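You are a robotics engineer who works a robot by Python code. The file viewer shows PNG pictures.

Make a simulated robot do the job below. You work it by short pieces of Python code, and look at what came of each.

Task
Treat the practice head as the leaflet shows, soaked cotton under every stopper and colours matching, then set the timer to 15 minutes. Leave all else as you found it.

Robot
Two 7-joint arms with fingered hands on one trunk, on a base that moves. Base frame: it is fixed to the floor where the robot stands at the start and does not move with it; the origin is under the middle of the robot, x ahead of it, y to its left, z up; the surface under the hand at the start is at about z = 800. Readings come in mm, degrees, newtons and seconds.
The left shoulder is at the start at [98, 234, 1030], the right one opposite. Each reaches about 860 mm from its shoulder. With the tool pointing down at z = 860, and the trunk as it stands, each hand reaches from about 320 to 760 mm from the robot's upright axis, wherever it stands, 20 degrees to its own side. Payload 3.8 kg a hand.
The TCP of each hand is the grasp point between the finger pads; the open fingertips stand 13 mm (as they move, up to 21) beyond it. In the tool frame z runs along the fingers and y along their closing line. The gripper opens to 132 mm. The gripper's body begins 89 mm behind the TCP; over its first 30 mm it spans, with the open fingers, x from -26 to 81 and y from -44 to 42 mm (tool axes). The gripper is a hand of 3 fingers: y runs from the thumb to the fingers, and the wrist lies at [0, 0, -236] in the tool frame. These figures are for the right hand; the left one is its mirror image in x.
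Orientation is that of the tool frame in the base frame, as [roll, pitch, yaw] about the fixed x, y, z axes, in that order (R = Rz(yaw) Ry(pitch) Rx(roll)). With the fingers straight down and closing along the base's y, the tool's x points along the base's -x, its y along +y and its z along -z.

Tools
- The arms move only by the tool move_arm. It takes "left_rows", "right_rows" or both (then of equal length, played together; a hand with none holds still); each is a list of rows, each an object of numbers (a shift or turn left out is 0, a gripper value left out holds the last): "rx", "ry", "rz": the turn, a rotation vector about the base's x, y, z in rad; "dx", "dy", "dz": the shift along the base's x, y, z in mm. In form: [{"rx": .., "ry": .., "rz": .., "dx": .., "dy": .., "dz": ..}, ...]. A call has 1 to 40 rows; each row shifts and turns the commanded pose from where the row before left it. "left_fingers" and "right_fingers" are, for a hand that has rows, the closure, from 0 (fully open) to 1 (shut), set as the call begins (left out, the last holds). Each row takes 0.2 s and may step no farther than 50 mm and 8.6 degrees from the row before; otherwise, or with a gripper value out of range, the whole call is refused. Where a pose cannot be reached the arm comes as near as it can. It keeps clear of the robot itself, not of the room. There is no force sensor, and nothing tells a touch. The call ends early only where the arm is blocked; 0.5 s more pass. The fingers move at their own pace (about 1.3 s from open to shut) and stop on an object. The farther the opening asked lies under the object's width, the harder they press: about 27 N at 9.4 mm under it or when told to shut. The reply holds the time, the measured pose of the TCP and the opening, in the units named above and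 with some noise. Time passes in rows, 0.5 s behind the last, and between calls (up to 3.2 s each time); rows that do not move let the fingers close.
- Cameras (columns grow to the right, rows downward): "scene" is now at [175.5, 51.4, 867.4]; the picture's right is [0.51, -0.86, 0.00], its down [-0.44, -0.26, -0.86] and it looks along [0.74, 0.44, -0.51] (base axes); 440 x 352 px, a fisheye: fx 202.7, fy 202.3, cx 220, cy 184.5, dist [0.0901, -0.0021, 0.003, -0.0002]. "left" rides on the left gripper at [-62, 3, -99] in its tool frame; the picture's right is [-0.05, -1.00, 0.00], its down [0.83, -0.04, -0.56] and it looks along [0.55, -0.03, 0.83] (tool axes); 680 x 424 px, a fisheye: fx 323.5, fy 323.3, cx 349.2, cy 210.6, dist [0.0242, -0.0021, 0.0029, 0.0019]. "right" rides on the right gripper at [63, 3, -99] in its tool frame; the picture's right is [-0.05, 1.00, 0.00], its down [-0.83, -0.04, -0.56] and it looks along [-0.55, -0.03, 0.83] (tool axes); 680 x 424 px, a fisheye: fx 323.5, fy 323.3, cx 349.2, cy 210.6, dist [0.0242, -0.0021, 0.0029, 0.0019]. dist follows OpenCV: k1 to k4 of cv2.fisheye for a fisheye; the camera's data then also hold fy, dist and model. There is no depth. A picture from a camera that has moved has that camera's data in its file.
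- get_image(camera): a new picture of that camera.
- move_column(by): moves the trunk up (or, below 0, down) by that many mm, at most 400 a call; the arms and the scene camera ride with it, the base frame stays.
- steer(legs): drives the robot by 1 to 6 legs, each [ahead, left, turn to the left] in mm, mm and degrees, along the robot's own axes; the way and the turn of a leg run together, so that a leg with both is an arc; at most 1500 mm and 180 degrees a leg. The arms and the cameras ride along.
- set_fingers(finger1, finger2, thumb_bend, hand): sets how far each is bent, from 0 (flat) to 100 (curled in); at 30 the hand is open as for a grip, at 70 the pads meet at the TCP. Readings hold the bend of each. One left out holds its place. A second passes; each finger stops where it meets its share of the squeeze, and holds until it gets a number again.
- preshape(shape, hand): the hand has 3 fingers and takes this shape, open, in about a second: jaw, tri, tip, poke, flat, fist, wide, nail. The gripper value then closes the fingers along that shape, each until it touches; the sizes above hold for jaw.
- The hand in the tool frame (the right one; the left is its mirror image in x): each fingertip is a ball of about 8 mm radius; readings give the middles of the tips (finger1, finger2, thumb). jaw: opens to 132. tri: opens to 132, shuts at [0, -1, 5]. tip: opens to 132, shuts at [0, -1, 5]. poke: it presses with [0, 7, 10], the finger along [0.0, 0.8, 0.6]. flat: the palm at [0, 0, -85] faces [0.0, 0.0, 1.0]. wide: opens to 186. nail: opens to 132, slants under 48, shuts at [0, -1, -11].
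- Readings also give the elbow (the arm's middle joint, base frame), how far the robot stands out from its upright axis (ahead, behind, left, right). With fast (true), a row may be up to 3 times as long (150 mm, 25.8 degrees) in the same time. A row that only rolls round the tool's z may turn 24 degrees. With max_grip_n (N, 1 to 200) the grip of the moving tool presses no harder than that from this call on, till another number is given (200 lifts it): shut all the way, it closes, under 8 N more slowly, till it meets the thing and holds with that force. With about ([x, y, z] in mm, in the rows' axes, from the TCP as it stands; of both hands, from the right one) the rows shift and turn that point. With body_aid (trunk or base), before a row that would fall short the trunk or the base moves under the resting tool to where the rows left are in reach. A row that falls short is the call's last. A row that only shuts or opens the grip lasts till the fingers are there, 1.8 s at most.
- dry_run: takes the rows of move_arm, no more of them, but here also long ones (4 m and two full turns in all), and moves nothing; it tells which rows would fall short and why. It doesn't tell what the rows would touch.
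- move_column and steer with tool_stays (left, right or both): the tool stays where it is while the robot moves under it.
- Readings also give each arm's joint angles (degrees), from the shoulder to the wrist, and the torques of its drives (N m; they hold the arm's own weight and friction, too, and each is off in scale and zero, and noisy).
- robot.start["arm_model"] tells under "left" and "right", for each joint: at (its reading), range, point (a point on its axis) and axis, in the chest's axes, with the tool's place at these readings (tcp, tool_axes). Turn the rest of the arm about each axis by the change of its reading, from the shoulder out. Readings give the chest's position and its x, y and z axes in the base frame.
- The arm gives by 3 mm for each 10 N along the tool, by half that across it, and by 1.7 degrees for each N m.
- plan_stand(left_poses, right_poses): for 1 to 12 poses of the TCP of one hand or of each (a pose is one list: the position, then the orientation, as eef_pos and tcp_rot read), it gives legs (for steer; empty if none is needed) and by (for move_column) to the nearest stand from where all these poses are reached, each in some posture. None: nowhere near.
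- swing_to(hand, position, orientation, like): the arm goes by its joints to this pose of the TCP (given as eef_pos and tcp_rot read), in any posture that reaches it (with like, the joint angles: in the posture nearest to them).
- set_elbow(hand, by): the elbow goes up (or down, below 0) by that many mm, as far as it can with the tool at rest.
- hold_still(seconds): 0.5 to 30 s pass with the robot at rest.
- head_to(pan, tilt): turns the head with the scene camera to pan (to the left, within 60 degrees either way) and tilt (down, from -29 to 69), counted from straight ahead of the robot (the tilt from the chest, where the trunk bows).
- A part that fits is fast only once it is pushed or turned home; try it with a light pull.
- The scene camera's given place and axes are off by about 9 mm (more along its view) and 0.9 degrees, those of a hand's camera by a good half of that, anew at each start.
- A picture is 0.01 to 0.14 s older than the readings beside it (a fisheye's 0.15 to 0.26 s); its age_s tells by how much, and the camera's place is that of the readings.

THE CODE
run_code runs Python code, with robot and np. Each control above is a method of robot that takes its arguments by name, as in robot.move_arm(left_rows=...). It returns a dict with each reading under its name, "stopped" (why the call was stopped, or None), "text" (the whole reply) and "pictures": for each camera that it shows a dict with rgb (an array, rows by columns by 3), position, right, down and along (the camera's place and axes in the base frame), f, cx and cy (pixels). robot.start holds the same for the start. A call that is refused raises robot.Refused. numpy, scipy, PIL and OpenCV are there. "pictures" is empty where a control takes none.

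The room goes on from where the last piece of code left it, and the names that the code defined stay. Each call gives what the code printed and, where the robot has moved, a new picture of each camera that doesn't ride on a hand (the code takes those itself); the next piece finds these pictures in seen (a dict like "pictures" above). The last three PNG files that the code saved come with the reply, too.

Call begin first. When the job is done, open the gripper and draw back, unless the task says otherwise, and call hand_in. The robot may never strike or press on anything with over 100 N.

Request:
begin()

```text
The code runs in /workdir/runs/start0.
clock: 0.0
left_eef_pos: [414.9, 291.0, 1018.9]
left_tcp_rot: [-180.0, 0.0, -179.9]
left_gripper_width: 131.8
left_shape: jaw
left_bend: [30.0, 30.0, 30.0]
left_fingertips: [[-11.8, 73.3, 5.0], [11.4, 73.9, 5.0], [0.1, -74.4, 4.0]]
left_joint angles: [116.8, 90.5, -46.2, 112.8, -62.8, 115.2, -31.0]
left_joint torques: [10.14, 2.83, 5.69, -1.89, -0.07, -0.03, -0.07]
left_elbow: [257.0, 502.5, 1116.1]
right_eef_pos: [438.5, -21.1, 957.8]
right_tcp_rot: [180.0, 0.0, 180.0]
right_gripper_width: 131.9
right_shape: jaw
right_bend: [30.0, 30.0, 30.0]
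right_fingertips: [[11.9, 74.4, 6.0], [-13.1, 74.2, 4.7], [-1.0, -74.7, 3.6]]
right_joint angles: [119.3, 40.9, -48.7, 102.9, 100.0, -115.2, 1.4]
right_joint torques: [16.58, 2.69, 5.0, -0.6, -0.06, -0.12, 0.07]
right_elbow: [415.5, -289.6, 1061.9]
trunk travel left (down, up): [-325.0, 157.0]
robot x, y, heading: [0.4, -0.0, -0.1]
stands out: [503.0, 283.0, 573.0, 354.0]
chest position: [51.0, -0.1, 1025.5]
chest axes: [[0.8578, 0.0, -0.514], [0.0, 1.0, 0.0], [0.514, 0.0, 0.8578]]
head pan, tilt: [30.6, 30.8]
at 0 s; pictures: scene
```

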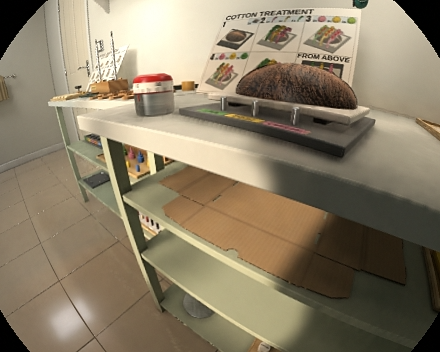

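```python
from PIL import Image
import cv2, json
print({k:v for k,v in robot.start.items() if k not in ('pictures','text')})
def save(p,name,s=1):
    im=Image.fromarray(p['rgb'])
    if s!=1: im=im.resize((int(im.width*s),int(im.height*s)),Image.LANCZOS)
    im.save(name)
for c in ['left','right']:
    r=robot.get_image(camera=c)
    p=r['pictures'][c]
    print({k:v for k,v in p.items() if k!='rgb'})
    save(p,c+'.png',2)
save(robot.start['pictures']['scene'],'scene.png',3)
```

```text
{'stopped': None, 'clock': 0.0, 'left_eef_pos': [414.9, 291.0, 1018.9], 'left_tcp_rot': [-180.0, 0.0, -179.9], 'left_gripper_width': 131.8, 'left_shape': 'jaw', 'left_bend': [30.0, 30.0, 30.0], 'left_fingertips': [[-11.8, 73.3, 5.0], [11.4, 73.9, 5.0], [0.1, -74.4, 4.0]], 'left_joint angles': [116.8, 90.5, -46.2, 112.8, -62.8, 115.2, -31.0], 'left_joint torques': [10.14, 2.83, 5.69, -1.89, -0.07, -0.03, -0.07], 'left_elbow': [257.0, 502.5, 1116.1], 'right_eef_pos': [438.5, -21.1, 957.8], 'right_tcp_rot': [180.0, 0.0, 180.0], 'right_gripper_width': 131.9, 'right_shape': 'jaw', 'right_bend': [30.0, 30.0, 30.0], 'right_fingertips': [[11.9, 74.4, 6.0], [-13.1, 74.2, 4.7], [-1.0, -74.7, 3.6]], 'right_joint angles': [119.3, 40.9, -48.7, 102.9, 100.0, -115.2, 1.4], 'right_joint torques': [16.58, 2.69, 5.0, -0.6, -0.06, -0.12, 0.07], 'right_elbow': [415.5, -289.6, 1061.9], 'trunk travel left (down, up)': [-325.0, 157.0], 'robot x, y, heading': [0.4, -0.0, -0.1], 'stands out': [503.0, 283.0, 573.0, 354.0], 'chest position': [51.0, -0.1, 1025.5], 'chest axes': [[0.8578, 0.0, -0.514], [0.0, 1.0, 0.0], [0.514, 0.0, 0.8578]], 'head pan, tilt': [30.6, 30.8], 'arm_model': {'left': {'at': [116.78, 90.49, -46.17, 112.77, -62.77, 115.16, -31.01], 'range': [[-66.0, 170.0], [-23.0, 147.0], [-147.0, 147.0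], [2.0, 144.0], [-164.0, 164.0], [-115.0, 115.0], [-172.0, 172.0]], 'point': [[20.0, 173.9, 0.0], [38.2, 234.2, 28.3], [63.0, 319.0, 67.6], [129.9, 502.9, 183.9], [157.7, 447.5, 262.0], [194.5, 290.6, 384.4], [222.8, 290.6, 337.3]], 'axis': [[0.0, -0.9553, -0.2955], [-0.4506, -0.2638, 0.8529], [-0.2566, -0.8768, -0.4068], [0.9172, -0.0881, -0.3885], [-0.1817, 0.7753, -0.6049], [0.7349, 0.5158, 0.4403], [-0.5141, 0.0003, 0.8577]], 'slides': [False, False, False, False, False, False, False], 'tcp': [316.0, 290.6, 181.7], 'tool_axes': [[-0.8577, -0.0007, -0.5141], [-0.0004, 1.0, -0.0006], [0.5141, -0.0003, -0.8577]]}, 'right': {'at': [119.34, 40.88, -48.66, 102.89, 100.03, -115.17, 1.41], 'range': [[-66.0, 170.0], [-23.0, 147.0], [-147.0, 147.0], [2.0, 144.0], [-164.0, 164.0], [-115.0, 115.0], [-172.0, 172.0]], 'point': [[20.0, -173.9, 0.0], [37.8, -233.9, 29.0], [115.0, -258.2, 82.0], [293.3, -289.2, 220.0], [293.4, -204.5, 272.7], [245.4, -21.4, 344.2], [273.7, -21.4, 297.1]], 'axis': [[0.0, -0.9553, 0.2955], [0.49, -0.2576, -0.8328], [0.7982, -0.2513, 0.5474], [-0.5993, -0.4228, 0.6798], [-0.2372, 0.9048, 0.3537], [0.8573, 0.0237, 0.5143], [0.5144, 0.0001, -0.8575]], 'slides': [False, False, False, False, False, False, False], 'tcp': [367.0, -21.4, 141.6], 'tool_axes': [[-0.8575, 0.001, -0.5144], [0.0008, 1.0, 0.0006], [0.5144, 0.0001, -0.8575]]}}}
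{'position': array([ 479. ,  294.3, 1117.4]), 'right': array([ 0.052 , -0.9986, -0.0017]), 'down': array([-0.8313, -0.0443,  0.5541]), 'along': array([-0.5534, -0.0275, -0.8325]), 'f': 323.5, 'cx': 349.2, 'cy': 210.6, 'fy': 323.3, 'dist': array([ 0.0242, -0.0021,  0.0029,  0.0019]), 'model': 'fisheye', 'age_s': 0.21}
{'position': array([ 376.5,  -19.5, 1057.9]), 'right': array([ 5.140e-02,  9.987e-01, -6.000e-04]), 'down': array([ 0.8301, -0.0424,  0.556 ]), 'along': array([ 0.5553, -0.0291, -0.8312]), 'f': 323.5, 'cx': 349.2, 'cy': 210.6, 'fy': 323.3, 'dist': array([ 0.0242, -0.0021,  0.0029,  0.0019]), 'model': 'fisheye', 'age_s': 0.204}
at 0 s; pictures: left.png, right.png, scene.png
```

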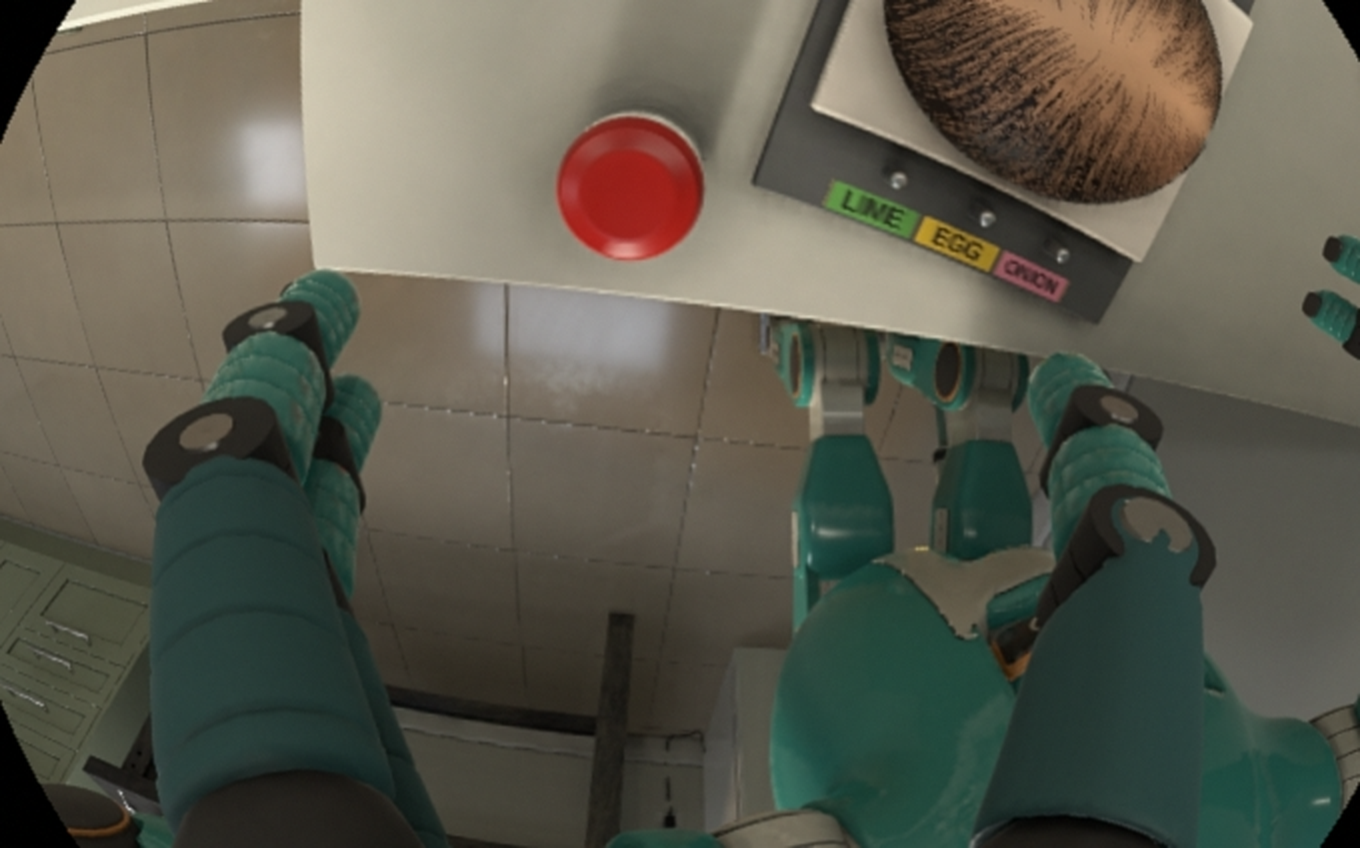

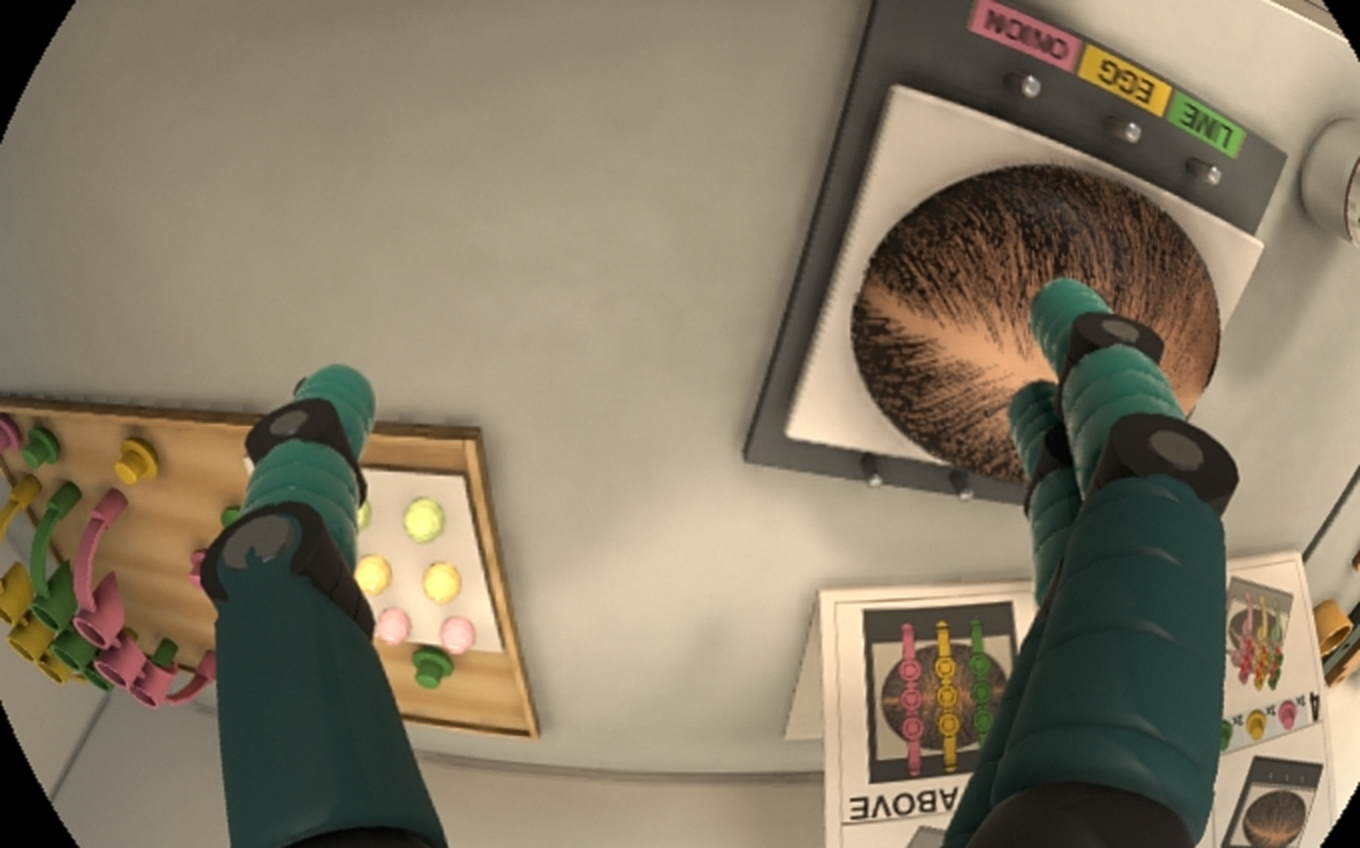

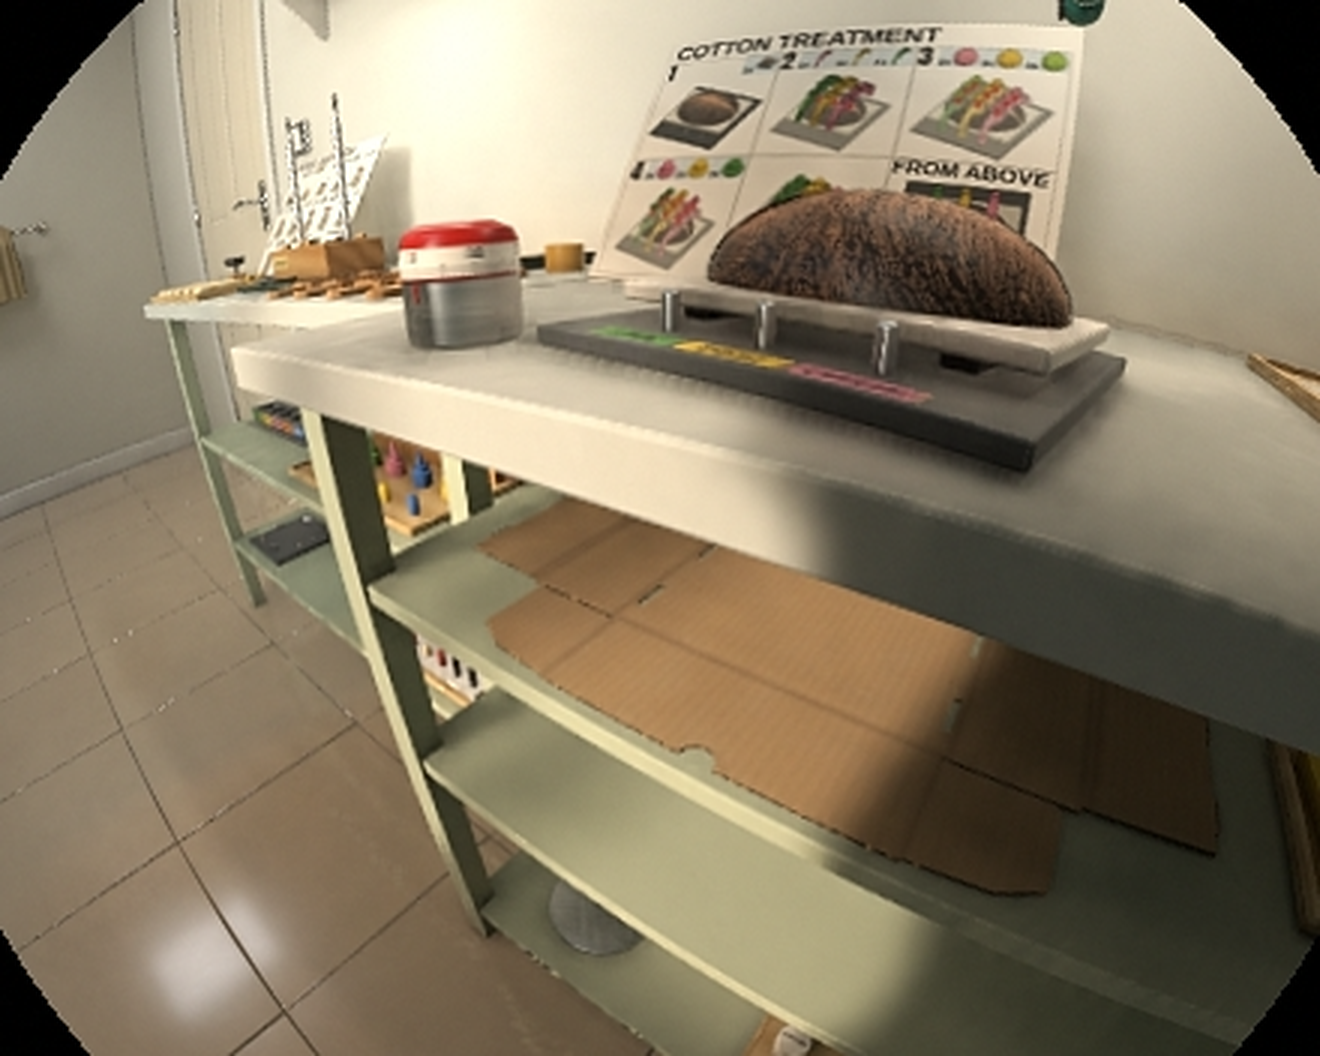

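```python
from scipy.spatial.transform import Rotation as Rot
import time
np.set_printoptions(precision=2,suppress=True,linewidth=150)
S={'r':robot.start}
def upd(r):
    if 'right_eef_pos' in r: S['r']=r
    return r
def pos(h): return np.array(S['r'][h+'_eef_pos'],float)
def rot(h): return Rot.from_euler('xyz',S['r'][h+'_tcp_rot'],degrees=True)
def Kd(p): return np.array([[p['f'],0,p['cx']],[0,p.get('fy',p['f']),p['cy']],[0,0,1.]]),np.array(p['dist'],float)
def Rc(p): return np.array([p['right'],p['down'],p['along']],float)
def proj(p,X):
    X=np.atleast_2d(np.array(X,float)); c=(X-p['position'])@Rc(p).T
    r=np.hypot(c[:,0],c[:,1]); th=np.arctan2(r,c[:,2]); k=p['dist']
    td=th*(1+k[0]*th**2+k[1]*th**4+k[2]*th**6+k[3]*th**8)
    s=td/np.maximum(r,1e-9)
    return np.stack([p['cx']+p['f']*c[:,0]*s,p['cy']+p['fy']*c[:,1]*s],1)
def ray(p,uv):
    uv=np.atleast_2d(np.array(uv,float))
    x=(uv[:,0]-p['cx'])/p['f']; y=(uv[:,1]-p['cy'])/p['fy']; td=np.hypot(x,y); th=td.copy(); k=p['dist']
    for i in range(20):
        f=th*(1+k[0]*th**2+k[1]*th**4+k[2]*th**6+k[3]*th**8)-td
        th-=f/(1+3*k[0]*th**2+5*k[1]*th**4+7*k[2]*th**6+9*k[3]*th**8)
    s=np.sin(th)/np.maximum(td,1e-9)
    return np.stack([x*s,y*s,np.cos(th)],1)@Rc(p)
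def onz(p,uv,z):
    d=ray(p,uv); t=(z-p['position'][2])/d[:,2]
    return p['position']+d*t[:,None]
def tri(obs):
    A=np.zeros((3,3));b=np.zeros(3)
    for p,uv in obs:
        d=ray(p,uv)[0]; M=np.eye(3)-np.outer(d,d); A+=M; b+=M@p['position']
    X=np.linalg.solve(A,b)
    return X,[np.round(proj(p,X)[0]-uv,1) for p,uv in obs]
PICS={}
def pic(c,name=None,s=2,show=True):
    r=upd(robot.get_image(camera=c)); p=r['pictures'][c]
    if c!='scene':
        p['tcp']=pos(c); p['R']=rot(c)
    if name: PICS[name]=p
    if show: save(p,(name or c)+'.png',s)
    return p
def crop(p,x0,y0,x1,y1,name,s=4):
    im=Image.fromarray(p['rgb']).crop((x0,y0,x1,y1)); im=im.resize((im.width*s,im.height*s),Image.BICUBIC); im.save(name)
def ortho(p,cx,cy,z,half=100,res=0.25,name=None):
    # top view, +x up, +y left
    n=int(2*half/res); ii,jj=np.mgrid[0:n,0:n]
    X=np.stack([cx+half-(ii+.5)*res,cy+half-(jj+.5)*res,np.full((n,n),float(z))],-1).reshape(-1,3)
    uv=proj(p,X).reshape(n,n,2).astype(np.float32)
    im=cv2.remap(p['rgb'],uv[...,0],uv[...,1],cv2.INTER_CUBIC)
    if name: Image.fromarray(im).save(name)
    return im
def persp(p,target,fov=40,n=1000,up=(0,0,1),name=None,asp=1.0):
    a=np.array(target,float)-p['position']; a/=np.linalg.norm(a)
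    r=np.cross(a,up); r/=np.linalg.norm(r); d=np.cross(a,r)
    f=n/2/np.tan(np.radians(fov/2)); m=int(n*asp); ii,jj=np.mgrid[0:m,0:n]
    X=p['position']+100*(a+((jj-n/2)/f)[...,None]*r+((ii-m/2)/f)[...,None]*d)
    uv=proj(p,X.reshape(-1,3)).reshape(m,n,2).astype(np.float32)
    im=cv2.remap(p['rgb'],uv[...,0],uv[...,1],cv2.INTER_CUBIC)
    if name: Image.fromarray(im).save(name)
    return im
def status():
    r=S['r']
    for h in ['left','right']:
        print(h,r[h+'_eef_pos'],r[h+'_tcp_rot'],'w',r[h+'_gripper_width'],r[h+'_shape'],'q',r[h+'_joint angles'])
    print('clock',r['clock'],'stopped',r['stopped'],'base',r['robot x, y, heading'],'trunk',r['trunk travel left (down, up)'])
r=upd(robot.move_column(by=150)); print(r['text'])
r=upd(robot.head_to(pan=0,tilt=10)); print(r['text'])
p=pic('scene','s1',3)
print({k:v for k,v in p.items() if k!='rgb'})
```

```text
clock: 2.5
left_eef_pos: [417.9, 290.7, 1165.6]
left_tcp_rot: [-179.9, -0.3, -180.0]
left_gripper_width: 131.8
left_shape: jaw
left_bend: [30.0, 30.0, 30.0]
left_fingertips: [[-11.8, 73.3, 5.0], [11.4, 73.9, 5.0], [0.1, -74.4, 4.0]]
left_joint angles: [93.4, 76.2, -47.0, 100.5, -71.9, 115.5, -38.1]
left_joint torques: [13.16, 4.72, 6.17, -0.7, -0.04, 0.03, -0.03]
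left_elbow: [231.9, 480.9, 1270.7]
right_eef_pos: [440.4, -21.3, 1105.5]
right_tcp_rot: [-180.0, -0.1, 180.0]
right_gripper_width: 131.9
right_shape: jaw
right_bend: [30.0, 30.0, 30.0]
right_fingertips: [[11.9, 74.4, 6.0], [-13.1, 74.2, 4.7], [-1.0, -74.7, 3.6]]
right_joint angles: [98.0, 33.0, -49.5, 89.3, 93.1, -113.8, -12.2]
right_joint torques: [17.82, 4.7, 5.24, 0.36, 0.0, -0.17, 0.09]
right_elbow: [351.0, -279.8, 1220.4]
trunk travel left (down, up): [-475.0, 7.0]
robot x, y, heading: [0.5, -0.0, -0.1]
stands out: [506.0, 280.0, 553.0, 351.0]
chest position: [-8.5, -0.3, 1177.0]
chest axes: [[0.9866, -0.0001, -0.1634], [0.0001, 1.0, 0.0], [0.1634, 0.0, 0.9866]]
head pan, tilt: [30.6, 30.8]
clock: 3.9
left_eef_pos: [415.8, 289.5, 1167.8]
left_tcp_rot: [180.0, 0.0, -180.0]
left_gripper_width: 131.8
left_shape: jaw
left_bend: [30.0, 30.0, 30.0]
left_fingertips: [[-11.8, 73.3, 5.0], [11.4, 73.9, 5.0], [0.1, -74.4, 4.0]]
left_joint angles: [93.4, 76.3, -47.0, 100.6, -71.9, 115.5, -38.0]
left_joint torques: [13.32, 4.56, 6.31, -1.01, -0.08, -0.04, -0.1]
left_elbow: [231.9, 480.9, 1270.7]
right_eef_pos: [439.4, -22.0, 1107.1]
right_tcp_rot: [-180.0, 0.0, 179.9]
right_gripper_width: 131.9
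right_shape: jaw
right_bend: [30.0, 30.0, 30.0]
right_fingertips: [[11.9, 74.4, 6.0], [-13.1, 74.2, 4.7], [-1.0, -74.7, 3.6]]
right_joint angles: [98.1, 33.1, -49.4, 89.3, 93.1, -113.8, -12.1]
right_joint torques: [17.77, 4.17, 5.25, 0.36, -0.1, -0.1, 0.06]
right_elbow: [351.3, -281.0, 1223.0]
trunk travel left (down, up): [-475.0, 7.0]
robot x, y, heading: [0.4, -0.0, -0.1]
stands out: [503.0, 280.0, 553.0, 351.0]
chest position: [-9.3, -1.2, 1176.8]
chest axes: [[0.9868, 0.0, -0.1617], [0.0, 1.0, 0.0], [0.1617, 0.0, 0.9868]]
head pan, tilt: [-0.1, 10.1]
{'position': array([ 213.6,   -0.2, 1087.1]), 'right': array([-0., -1.,  0.]), 'down': array([-0.17,  0.  , -0.98]), 'along': array([ 0.98, -0.  , -0.17]), 'f': 202.7, 'cx': 220.0, 'cy': 184.5, 'fy': 202.3, 'dist': array([ 0.09, -0.  ,  0.  , -0.  ]), 'model': 'fisheye', 'age_s': 0.206}
at 4 s; pictures: scene, s1.png
```

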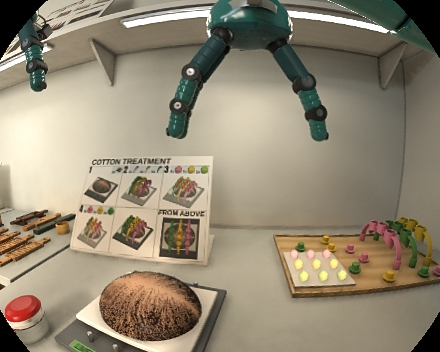

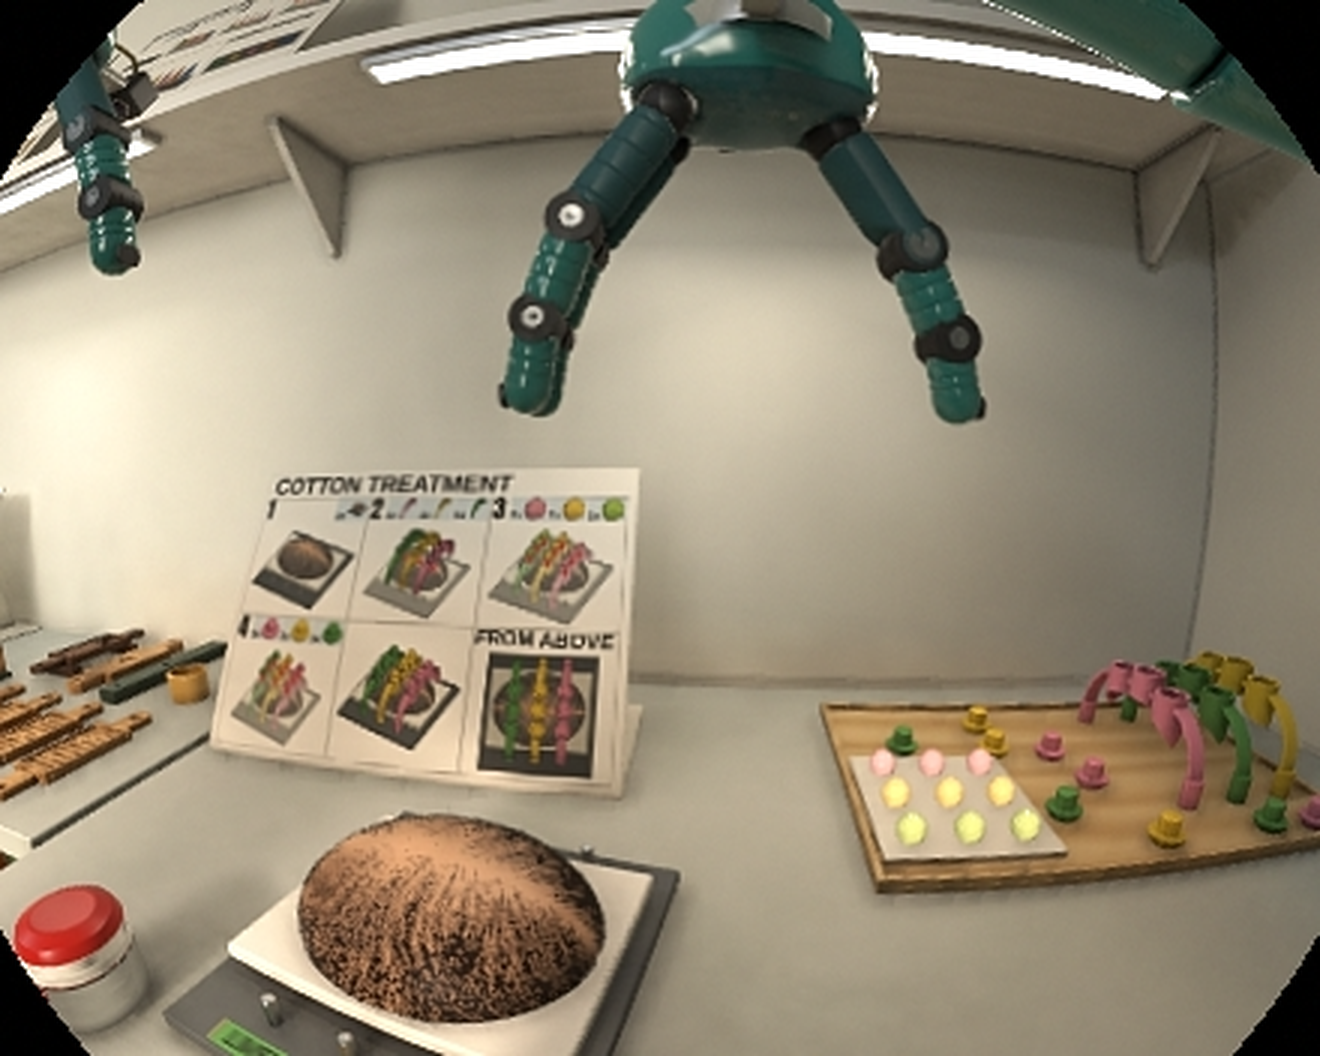

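```python
p=PICS['s1']
for n,uv in dict(leafBR=(625,797),leafBL=(212,750),trayNL=(880,893),trayFL=(822,708),wall=(800,688),baseFR=(680,880),timer=(100,1020),archP=(1188,807),archP2=(1087,724),archY=(1281,795)).items():
    print(n,onz(p,np.array(uv)/3,800))
p0=robot.start['pictures']['scene']
print(tri([(p,np.array((640,468))/3),(p0,np.array((1083,27))/3)]))
print(tri([(p,np.array((277,470))/3),(p0,np.array((680,42))/3)]))
r=upd(robot.head_to(pan=-35,tilt=25))
p=pic('scene','s2',3)
r=upd(robot.head_to(pan=0,tilt=-25))
p=pic('scene','s3',2)
p=pic('right','r1',2)
```

```text
leafBR [[660.12  28.5  800.  ]]
leafBL [[689.16 453.68 800.  ]]
trayNL [[ 530.01 -147.75  800.  ]]
trayFL [[ 834.43 -183.48  800.  ]]
wall [[ 894.29 -171.39  800.  ]]
baseFR [[554.   -14.36 800.  ]]
timer [[376.84 304.21 800.  ]]
archP [[ 572.37 -457.91  800.  ]]
archP2 [[ 748.63 -473.77  800.  ]]
archY [[ 557.74 -571.6   800.  ]]
(array([ 804.39,   16.57, 1065.93]), [array([0.6, 0.2]), array([-0.6, -0.3])])
(array([ 836.2 ,  423.13, 1070.55]), [array([1.8, 0.5]), array([-1.8, -0.7])])
at 7 s; pictures: scene, s2.png, s3.png, r1.png
```

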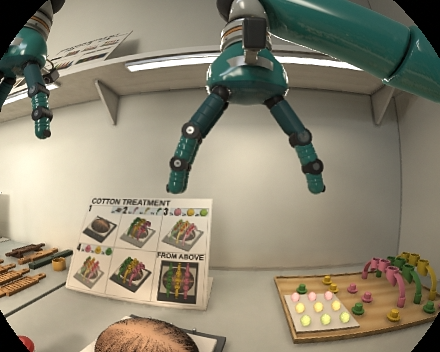

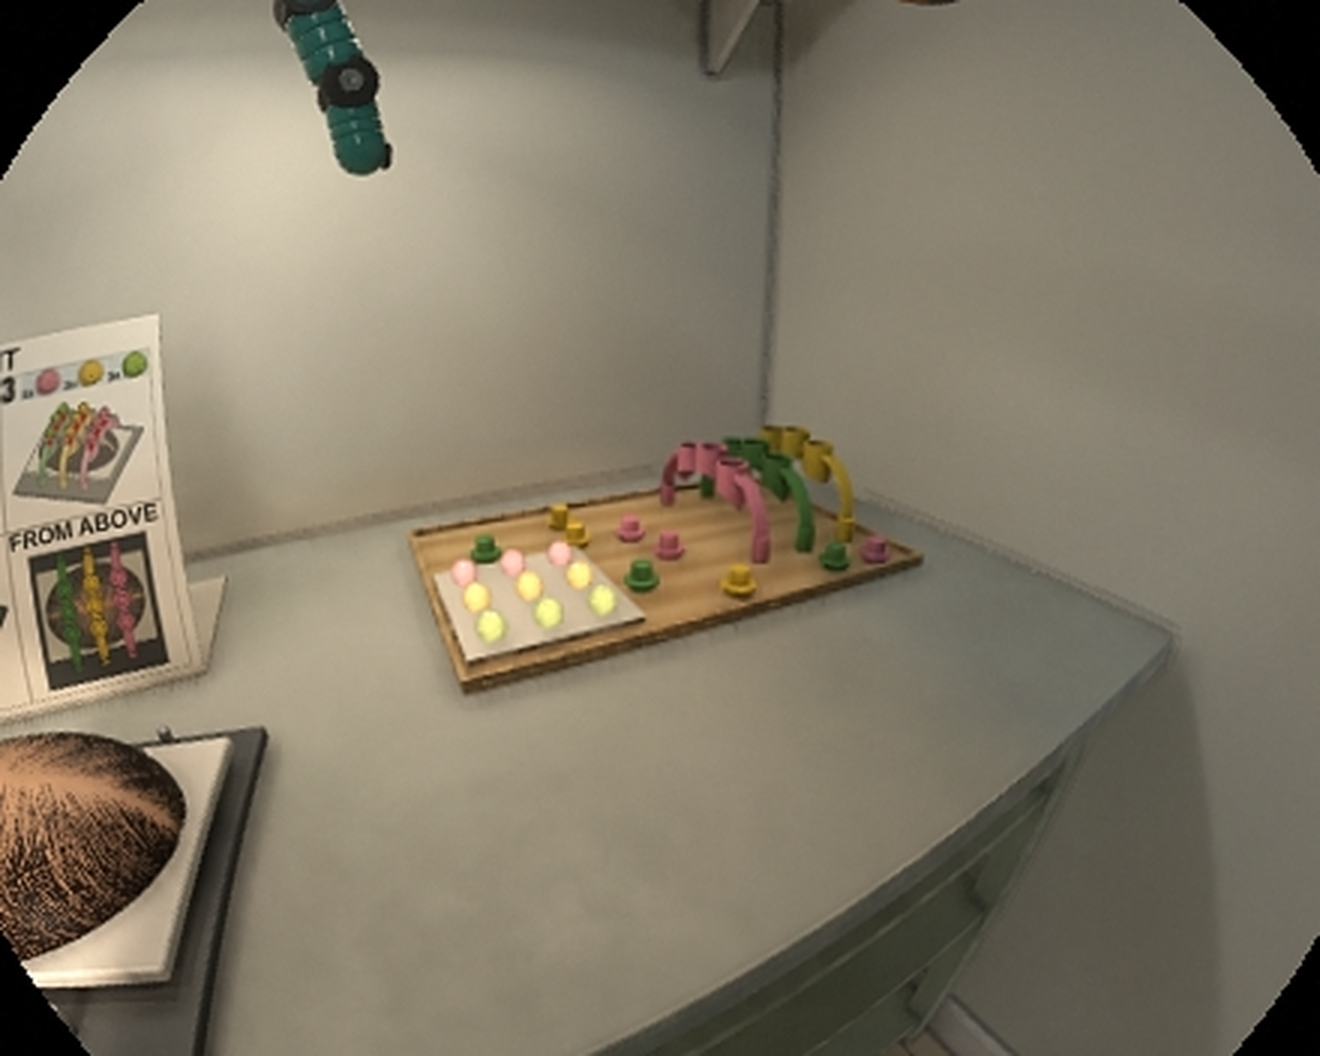

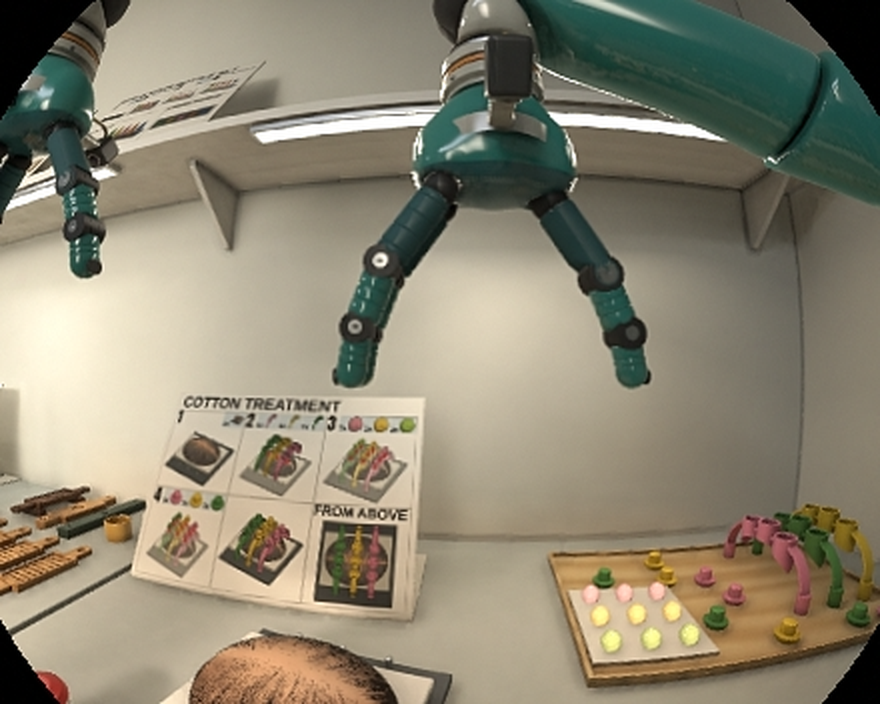

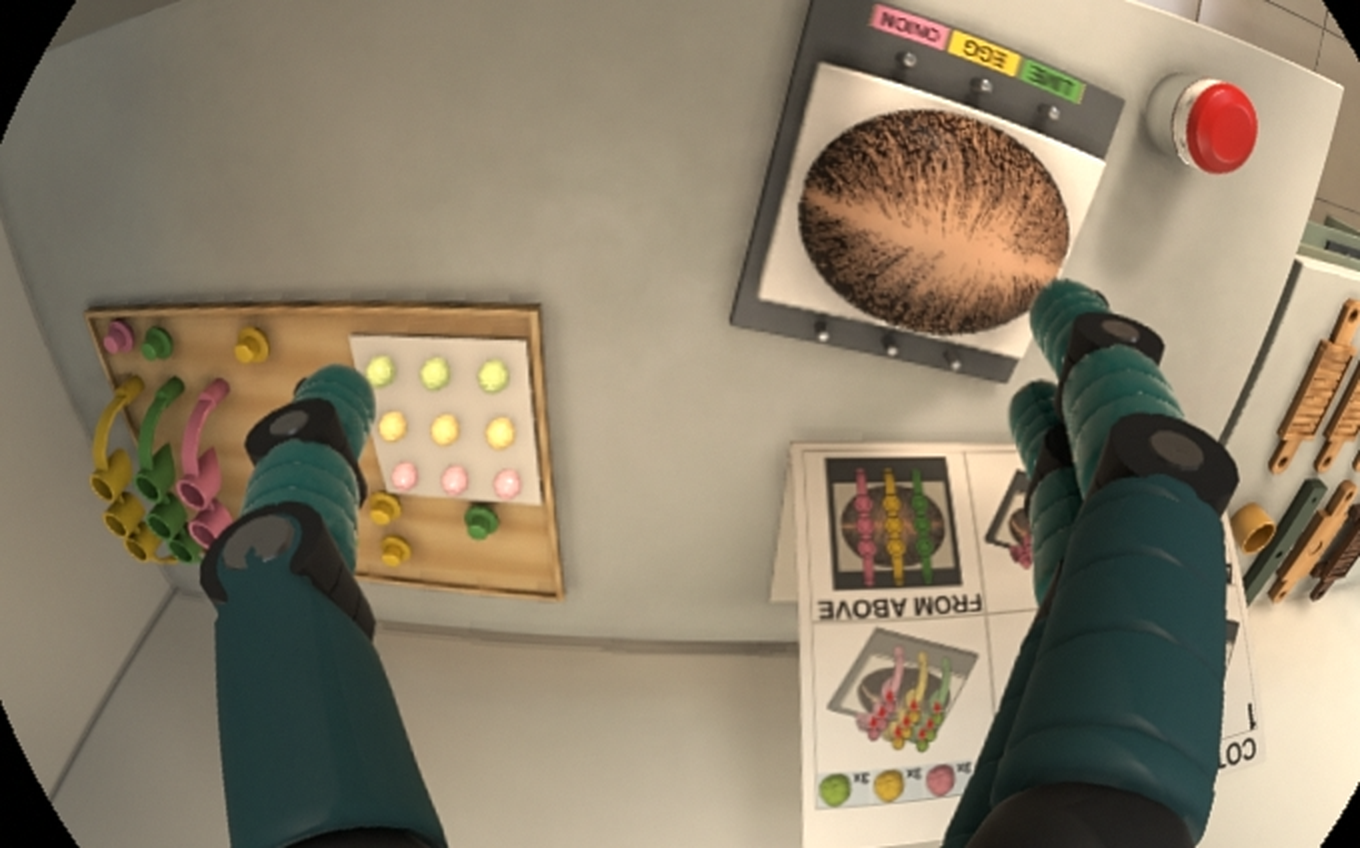

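```python
p=PICS['s3']
for uv in [(620,178),(620,98),(300,182),(300,104),(230,250),(190,160)]:
    d=ray(p,np.array(uv)/2)[0]; print(uv,[p['position']+d*(x-p['position'][0])/d[0] for x in (600,650,700,900)])
p=PICS['s2']
for uv in [(1175,632),(860,490),(600,1050),(922,562),(465,692),(412,537)]:
    print(uv,onz(p,np.array(uv)/3,800))
CMD={}
def sync(h):
    CMD[h]=[pos(h),rot(h)]
sync('left');sync('right')
def mkrows(p0,R0,p1,R1,step=40,astep=7.5,nmin=1):
    d=np.array(p1,float)-p0; rv=(R1*R0.inv()).as_rotvec()
    n=int(max(nmin,np.ceil(np.linalg.norm(d)/step),np.ceil(np.degrees(np.linalg.norm(rv))/astep)))
    return [dict(dx=float(d[0]/n),dy=float(d[1]/n),dz=float(d[2]/n),rx=float(rv[0]/n),ry=float(rv[1]/n),rz=float(rv[2]/n)) for i in range(n)]
def go(h,p=None,R=None,step=40,astep=7.5,f=None,nmin=1,dry=False,quiet=False,**kw):
    p0,R0=CMD[h]
    p=p0 if p is None else np.array(p,float); R=R0 if R is None else R
    rows=mkrows(p0,R0,p,R,step,astep,nmin)
    if dry:
        r=robot.dry_run(**{h+'_rows':mkrows(p0,R0,p,R,200,30)}); print(r['text']); return r
    for i in range(0,len(rows),40):
        a={h+'_rows':rows[i:i+40]}
        if f is not None: a[h+'_fingers']=float(f)
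        r=upd(robot.move_arm(**a,**kw))
        if r['stopped']: break
    CMD[h]=[p,R]
    e=pos(h)-p; ea=np.degrees((rot(h)*R.inv()).as_rotvec())
    if r['stopped']:
        print('STOPPED',r['stopped']); sync(h)
    if not quiet or r['stopped'] or np.linalg.norm(e)>4: print(h,'at',pos(h),'err',e,'ang',ea,'w',r[h+'_gripper_width'],'t',r['clock'])
    return r
def E(r,p,y): return Rot.from_euler('xyz',[r,p,y],degrees=True)
def RZ(a): return Rot.from_euler('z',a,degrees=True)
def RY(a): return Rot.from_euler('y',a,degrees=True)
def RX(a): return Rot.from_euler('x',a,degrees=True)
DOWN=E(180,0,180)
go('left',[600,240,1010],RY(-85)*DOWN,dry=True)
```

```text
(620, 178) [array([ 600.  , -193.26, 1310.86]), array([ 650.  , -218.08, 1337.24]), array([ 700.  , -242.89, 1363.62]), array([ 900.  , -342.15, 1469.15])]
(620, 98) [array([ 600.  , -206.36, 1416.53]), array([ 650.  , -232.86, 1456.49]), array([ 700.  , -259.36, 1496.45]), array([ 900.  , -365.35, 1656.28])]
(300, 182) [array([ 600.  ,  146.09, 1301.7 ]), array([ 650.  ,  164.87, 1326.9 ]), array([ 700.  ,  183.65, 1352.11]), array([ 900.  ,  258.77, 1452.93])]
(300, 104) [array([ 600.  ,  155.25, 1400.82]), array([ 650.  ,  175.21, 1438.76]), array([ 700.  ,  195.17, 1476.7 ]), array([ 900.  ,  275.  , 1628.45])]
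(230, 250) [array([ 600.  ,  220.57, 1231.16]), array([ 650.  ,  248.92, 1247.3 ]), array([ 700.  ,  277.26, 1263.44]), array([ 900.  ,  390.66, 1328.02])]
(190, 160) [array([ 600.  ,  285.68, 1345.32]), array([ 650.  ,  322.4 , 1376.12]), array([ 700.  ,  359.11, 1406.93]), array([ 900.  ,  505.97, 1530.17])]
(1175, 632) [[ 235.6  -671.21  800.  ]]
(860, 490) [[ 662.18 -720.38  800.  ]]
(600, 1050) [[286.02 -96.16 800.  ]]
(922, 562) [[ 478.54 -589.06  800.  ]]
(465, 692) [[ 540.47 -137.2   800.  ]]
(412, 537) [[ 846.56 -177.21  800.  ]]
left hand would fall short: row 3 (row 3: joint 5 at its end (1 is at the shoulder); short by 52.0 mm and 18.0 degrees; another posture of the arm reaches the last pose; with body_aid the robot looks for a place from which the rows are in reach)
left fingertips at the last pose, as now bent (base frame): [[606.0, 315.0, 1022.0], [604.0, 315.0, 998.0], [604.0, 166.0, 1010.0]]
at 7 s; pictures: scene
```

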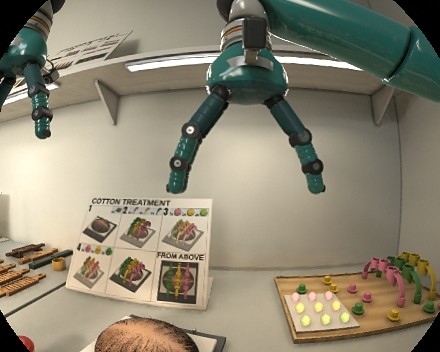

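```python
def swing(h,p,R,like=None):
    a=dict(hand=h,position=[float(x) for x in p],orientation=[float(x) for x in R.as_euler('xyz',degrees=True)])
    if like is not None: a['like']=[float(x) for x in like]
    r=upd(robot.swing_to(**a)); CMD[h]=[np.array(p,float),R]
    if r['stopped']: print('STOPPED',r['stopped']); sync(h)
    print(h,pos(h),r[h+'_tcp_rot'],r[h+'_joint angles'],r[h+'_elbow'],r['clock']); return r
swing('left',[500,290,1140],RY(-80)*DOWN)
upd(robot.head_to(pan=15,tilt=20))
go('left',[620,250,1000],dry=True)
```

```text
left [ 501.   289.7 1140.9] [179.0, 80.2, 179.1] [-23.1, 138.3, 18.9, 139.5, -0.3, -60.4, -133.5] [129.2, 457.5, 1385.0] 11.4
left hand would fall short: row 1 (row 1: joint 1, 2 at its end (1 is at the shoulder); short by 62.0 mm and 0.0 degrees; another posture of the arm reaches the last pose; with body_aid the robot looks for a place from which the rows are in reach)
left fingertips at the last pose, as now bent (base frame): [[627.0, 324.0, 1011.0], [623.0, 324.0, 987.0], [624.0, 175.0, 999.0]]
at 13 s; pictures: scene
```

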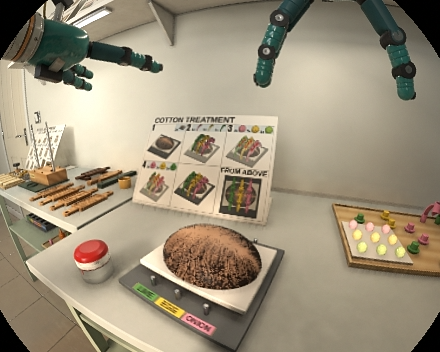

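```python
from scipy.optimize import least_squares
AM=robot.start['arm_model']
def chest():
    r=S['r']; return np.array(r['chest position'],float),np.array(r['chest axes'],float).T
def fk(h,q,ch=None):
    m=AM[h]; cp,cR=ch if ch is not None else chest()
    R=np.eye(3);t=np.zeros(3); pts=[]
    for i in range(7):
        a=np.array(m['axis'][i]); a=a/np.linalg.norm(a); P=np.array(m['point'][i])
        pts.append(cp+cR@(R@P+t))
        Ri=Rot.from_rotvec(a*np.radians(q[i]-m['at'][i])).as_matrix(); ti=P-Ri@P
        t=R@ti+t; R=R@Ri
    return cp+cR@(R@np.array(m['tcp'])+t), cR@R@np.array(m['tool_axes']).T, np.array(pts)
for h in ['left','right']:
    x,R,pts=fk(h,S['r'][h+'_joint angles']); print(x,pos(h),np.degrees((Rot.from_matrix(R)*rot(h).inv()).as_rotvec()),pts[3],S['r'][h+'_elbow'])
def ik(h,p,R,q0,ch=None,w=0.02):
    rg=np.array(AM[h]['range']); mid=rg.mean(1); hw=(rg[:,1]-rg[:,0])/2
    def f(q):
        x,Rm,_=fk(h,q,ch)
        return np.r_[x-p,200*(Rot.from_matrix(Rm)*R.inv()).as_rotvec(),w*50*((q-mid)/hw)**4]
    s=least_squares(f,np.clip(q0,rg[:,0]+.1,rg[:,1]-.1),bounds=(rg[:,0],rg[:,1]),max_nfev=60)
    return s.x,np.linalg.norm(s.fun[:6]),np.min(np.minimum(s.x-rg[:,0],rg[:,1]-s.x))
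def iks(h,p,R,n=8,ch=None):
    rg=np.array(AM[h]['range']); rng=np.random.default_rng(0); out=[]
    for i in range(n):
        q,e,m=ik(h,np.array(p,float),R,rng.uniform(rg[:,0]*.7,rg[:,1]*.7),ch)
        if e<2: out.append((q,e,m))
    out.sort(key=lambda a:-a[2])
    for q,e,m in out: print(np.round(q),round(m),fk(h,q,ch)[2][3])
    return out
t=time.time();o=iks('left',[620,250,1000],RY(-80)*DOWN);print(time.time()-t)
p=pic('left','l2')
```

```text
[ 499.18  290.54 1139.42] [ 501.2  289.8 1141.1] [-0.01  0.08  0.08] [ 126.38  458.   1384.46] [129.2, 457.5, 1385.0]
[ 438.1   -20.81 1107.44] [ 437.3  -21.6 1107.2] [0.02 0.01 0.05] [ 350.09 -279.11 1220.97] [353.4, -277.3, 1223.5]
[ 26.  15.  -2. 112.  -2. -49. 108.] 32 [140.29 314.42 885.3 ]
[  87.   68. -103.  114.  -14.  -65. -148.] 24 [ 260.66  464.88 1206.06]
0.8437802791595459
at 13 s; pictures: l2.png
```

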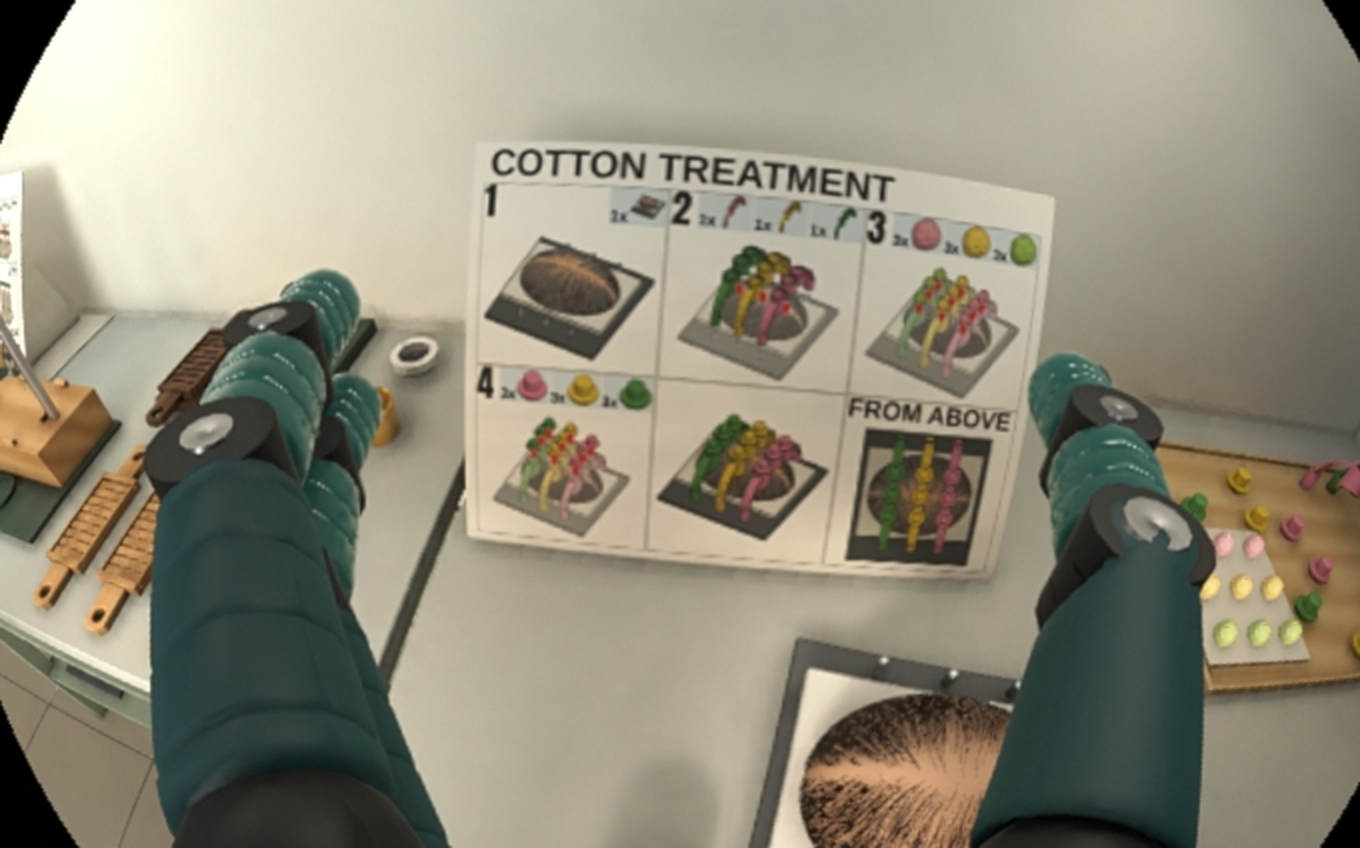

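```python
try:
    swing('left',[560,290,1100],RY(-80)*DOWN,like=[87,68,-103,114,-14,-65,-148])
except robot.Refused as e: print(e)
go('left',[670,260,990],dry=True)
```

```text
left [ 559.2  290.8 1100. ] [179.6, 80.1, 179.4] [96.2, 88.8, -100.8, 132.8, -4.1, -60.8, -157.5] [175.1, 516.7, 1264.6] 17.3
every row is in reach
left fingertips at the last pose, as now bent (base frame): [[677.0, 334.0, 1001.0], [673.0, 334.0, 977.0], [674.0, 185.0, 989.0]]
at 17 s; pictures: scene
```

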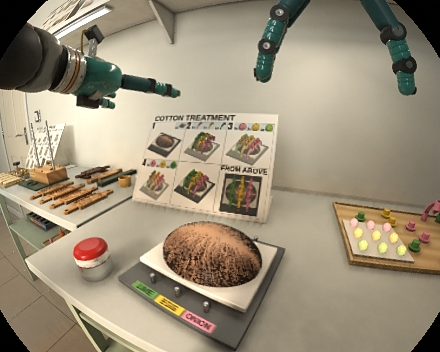

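```python
go('left',[670,290,1000])
p=pic('left','l3')
go('left',[670,180,990])
p=pic('left','l4')
```

```text
left at [ 670.2  290.9 1002.3] err [0.2 0.9 2.3] ang [ 0.02 -0.1  -0.3 ] w 131.8 t 18.6
left at [669.9 181.5 992.3] err [-0.1  1.5  2.3] ang [ 0.12 -0.   -0.01] w 131.8 t 19.6
at 20 s; pictures: scene, l3.png, l4.png
```

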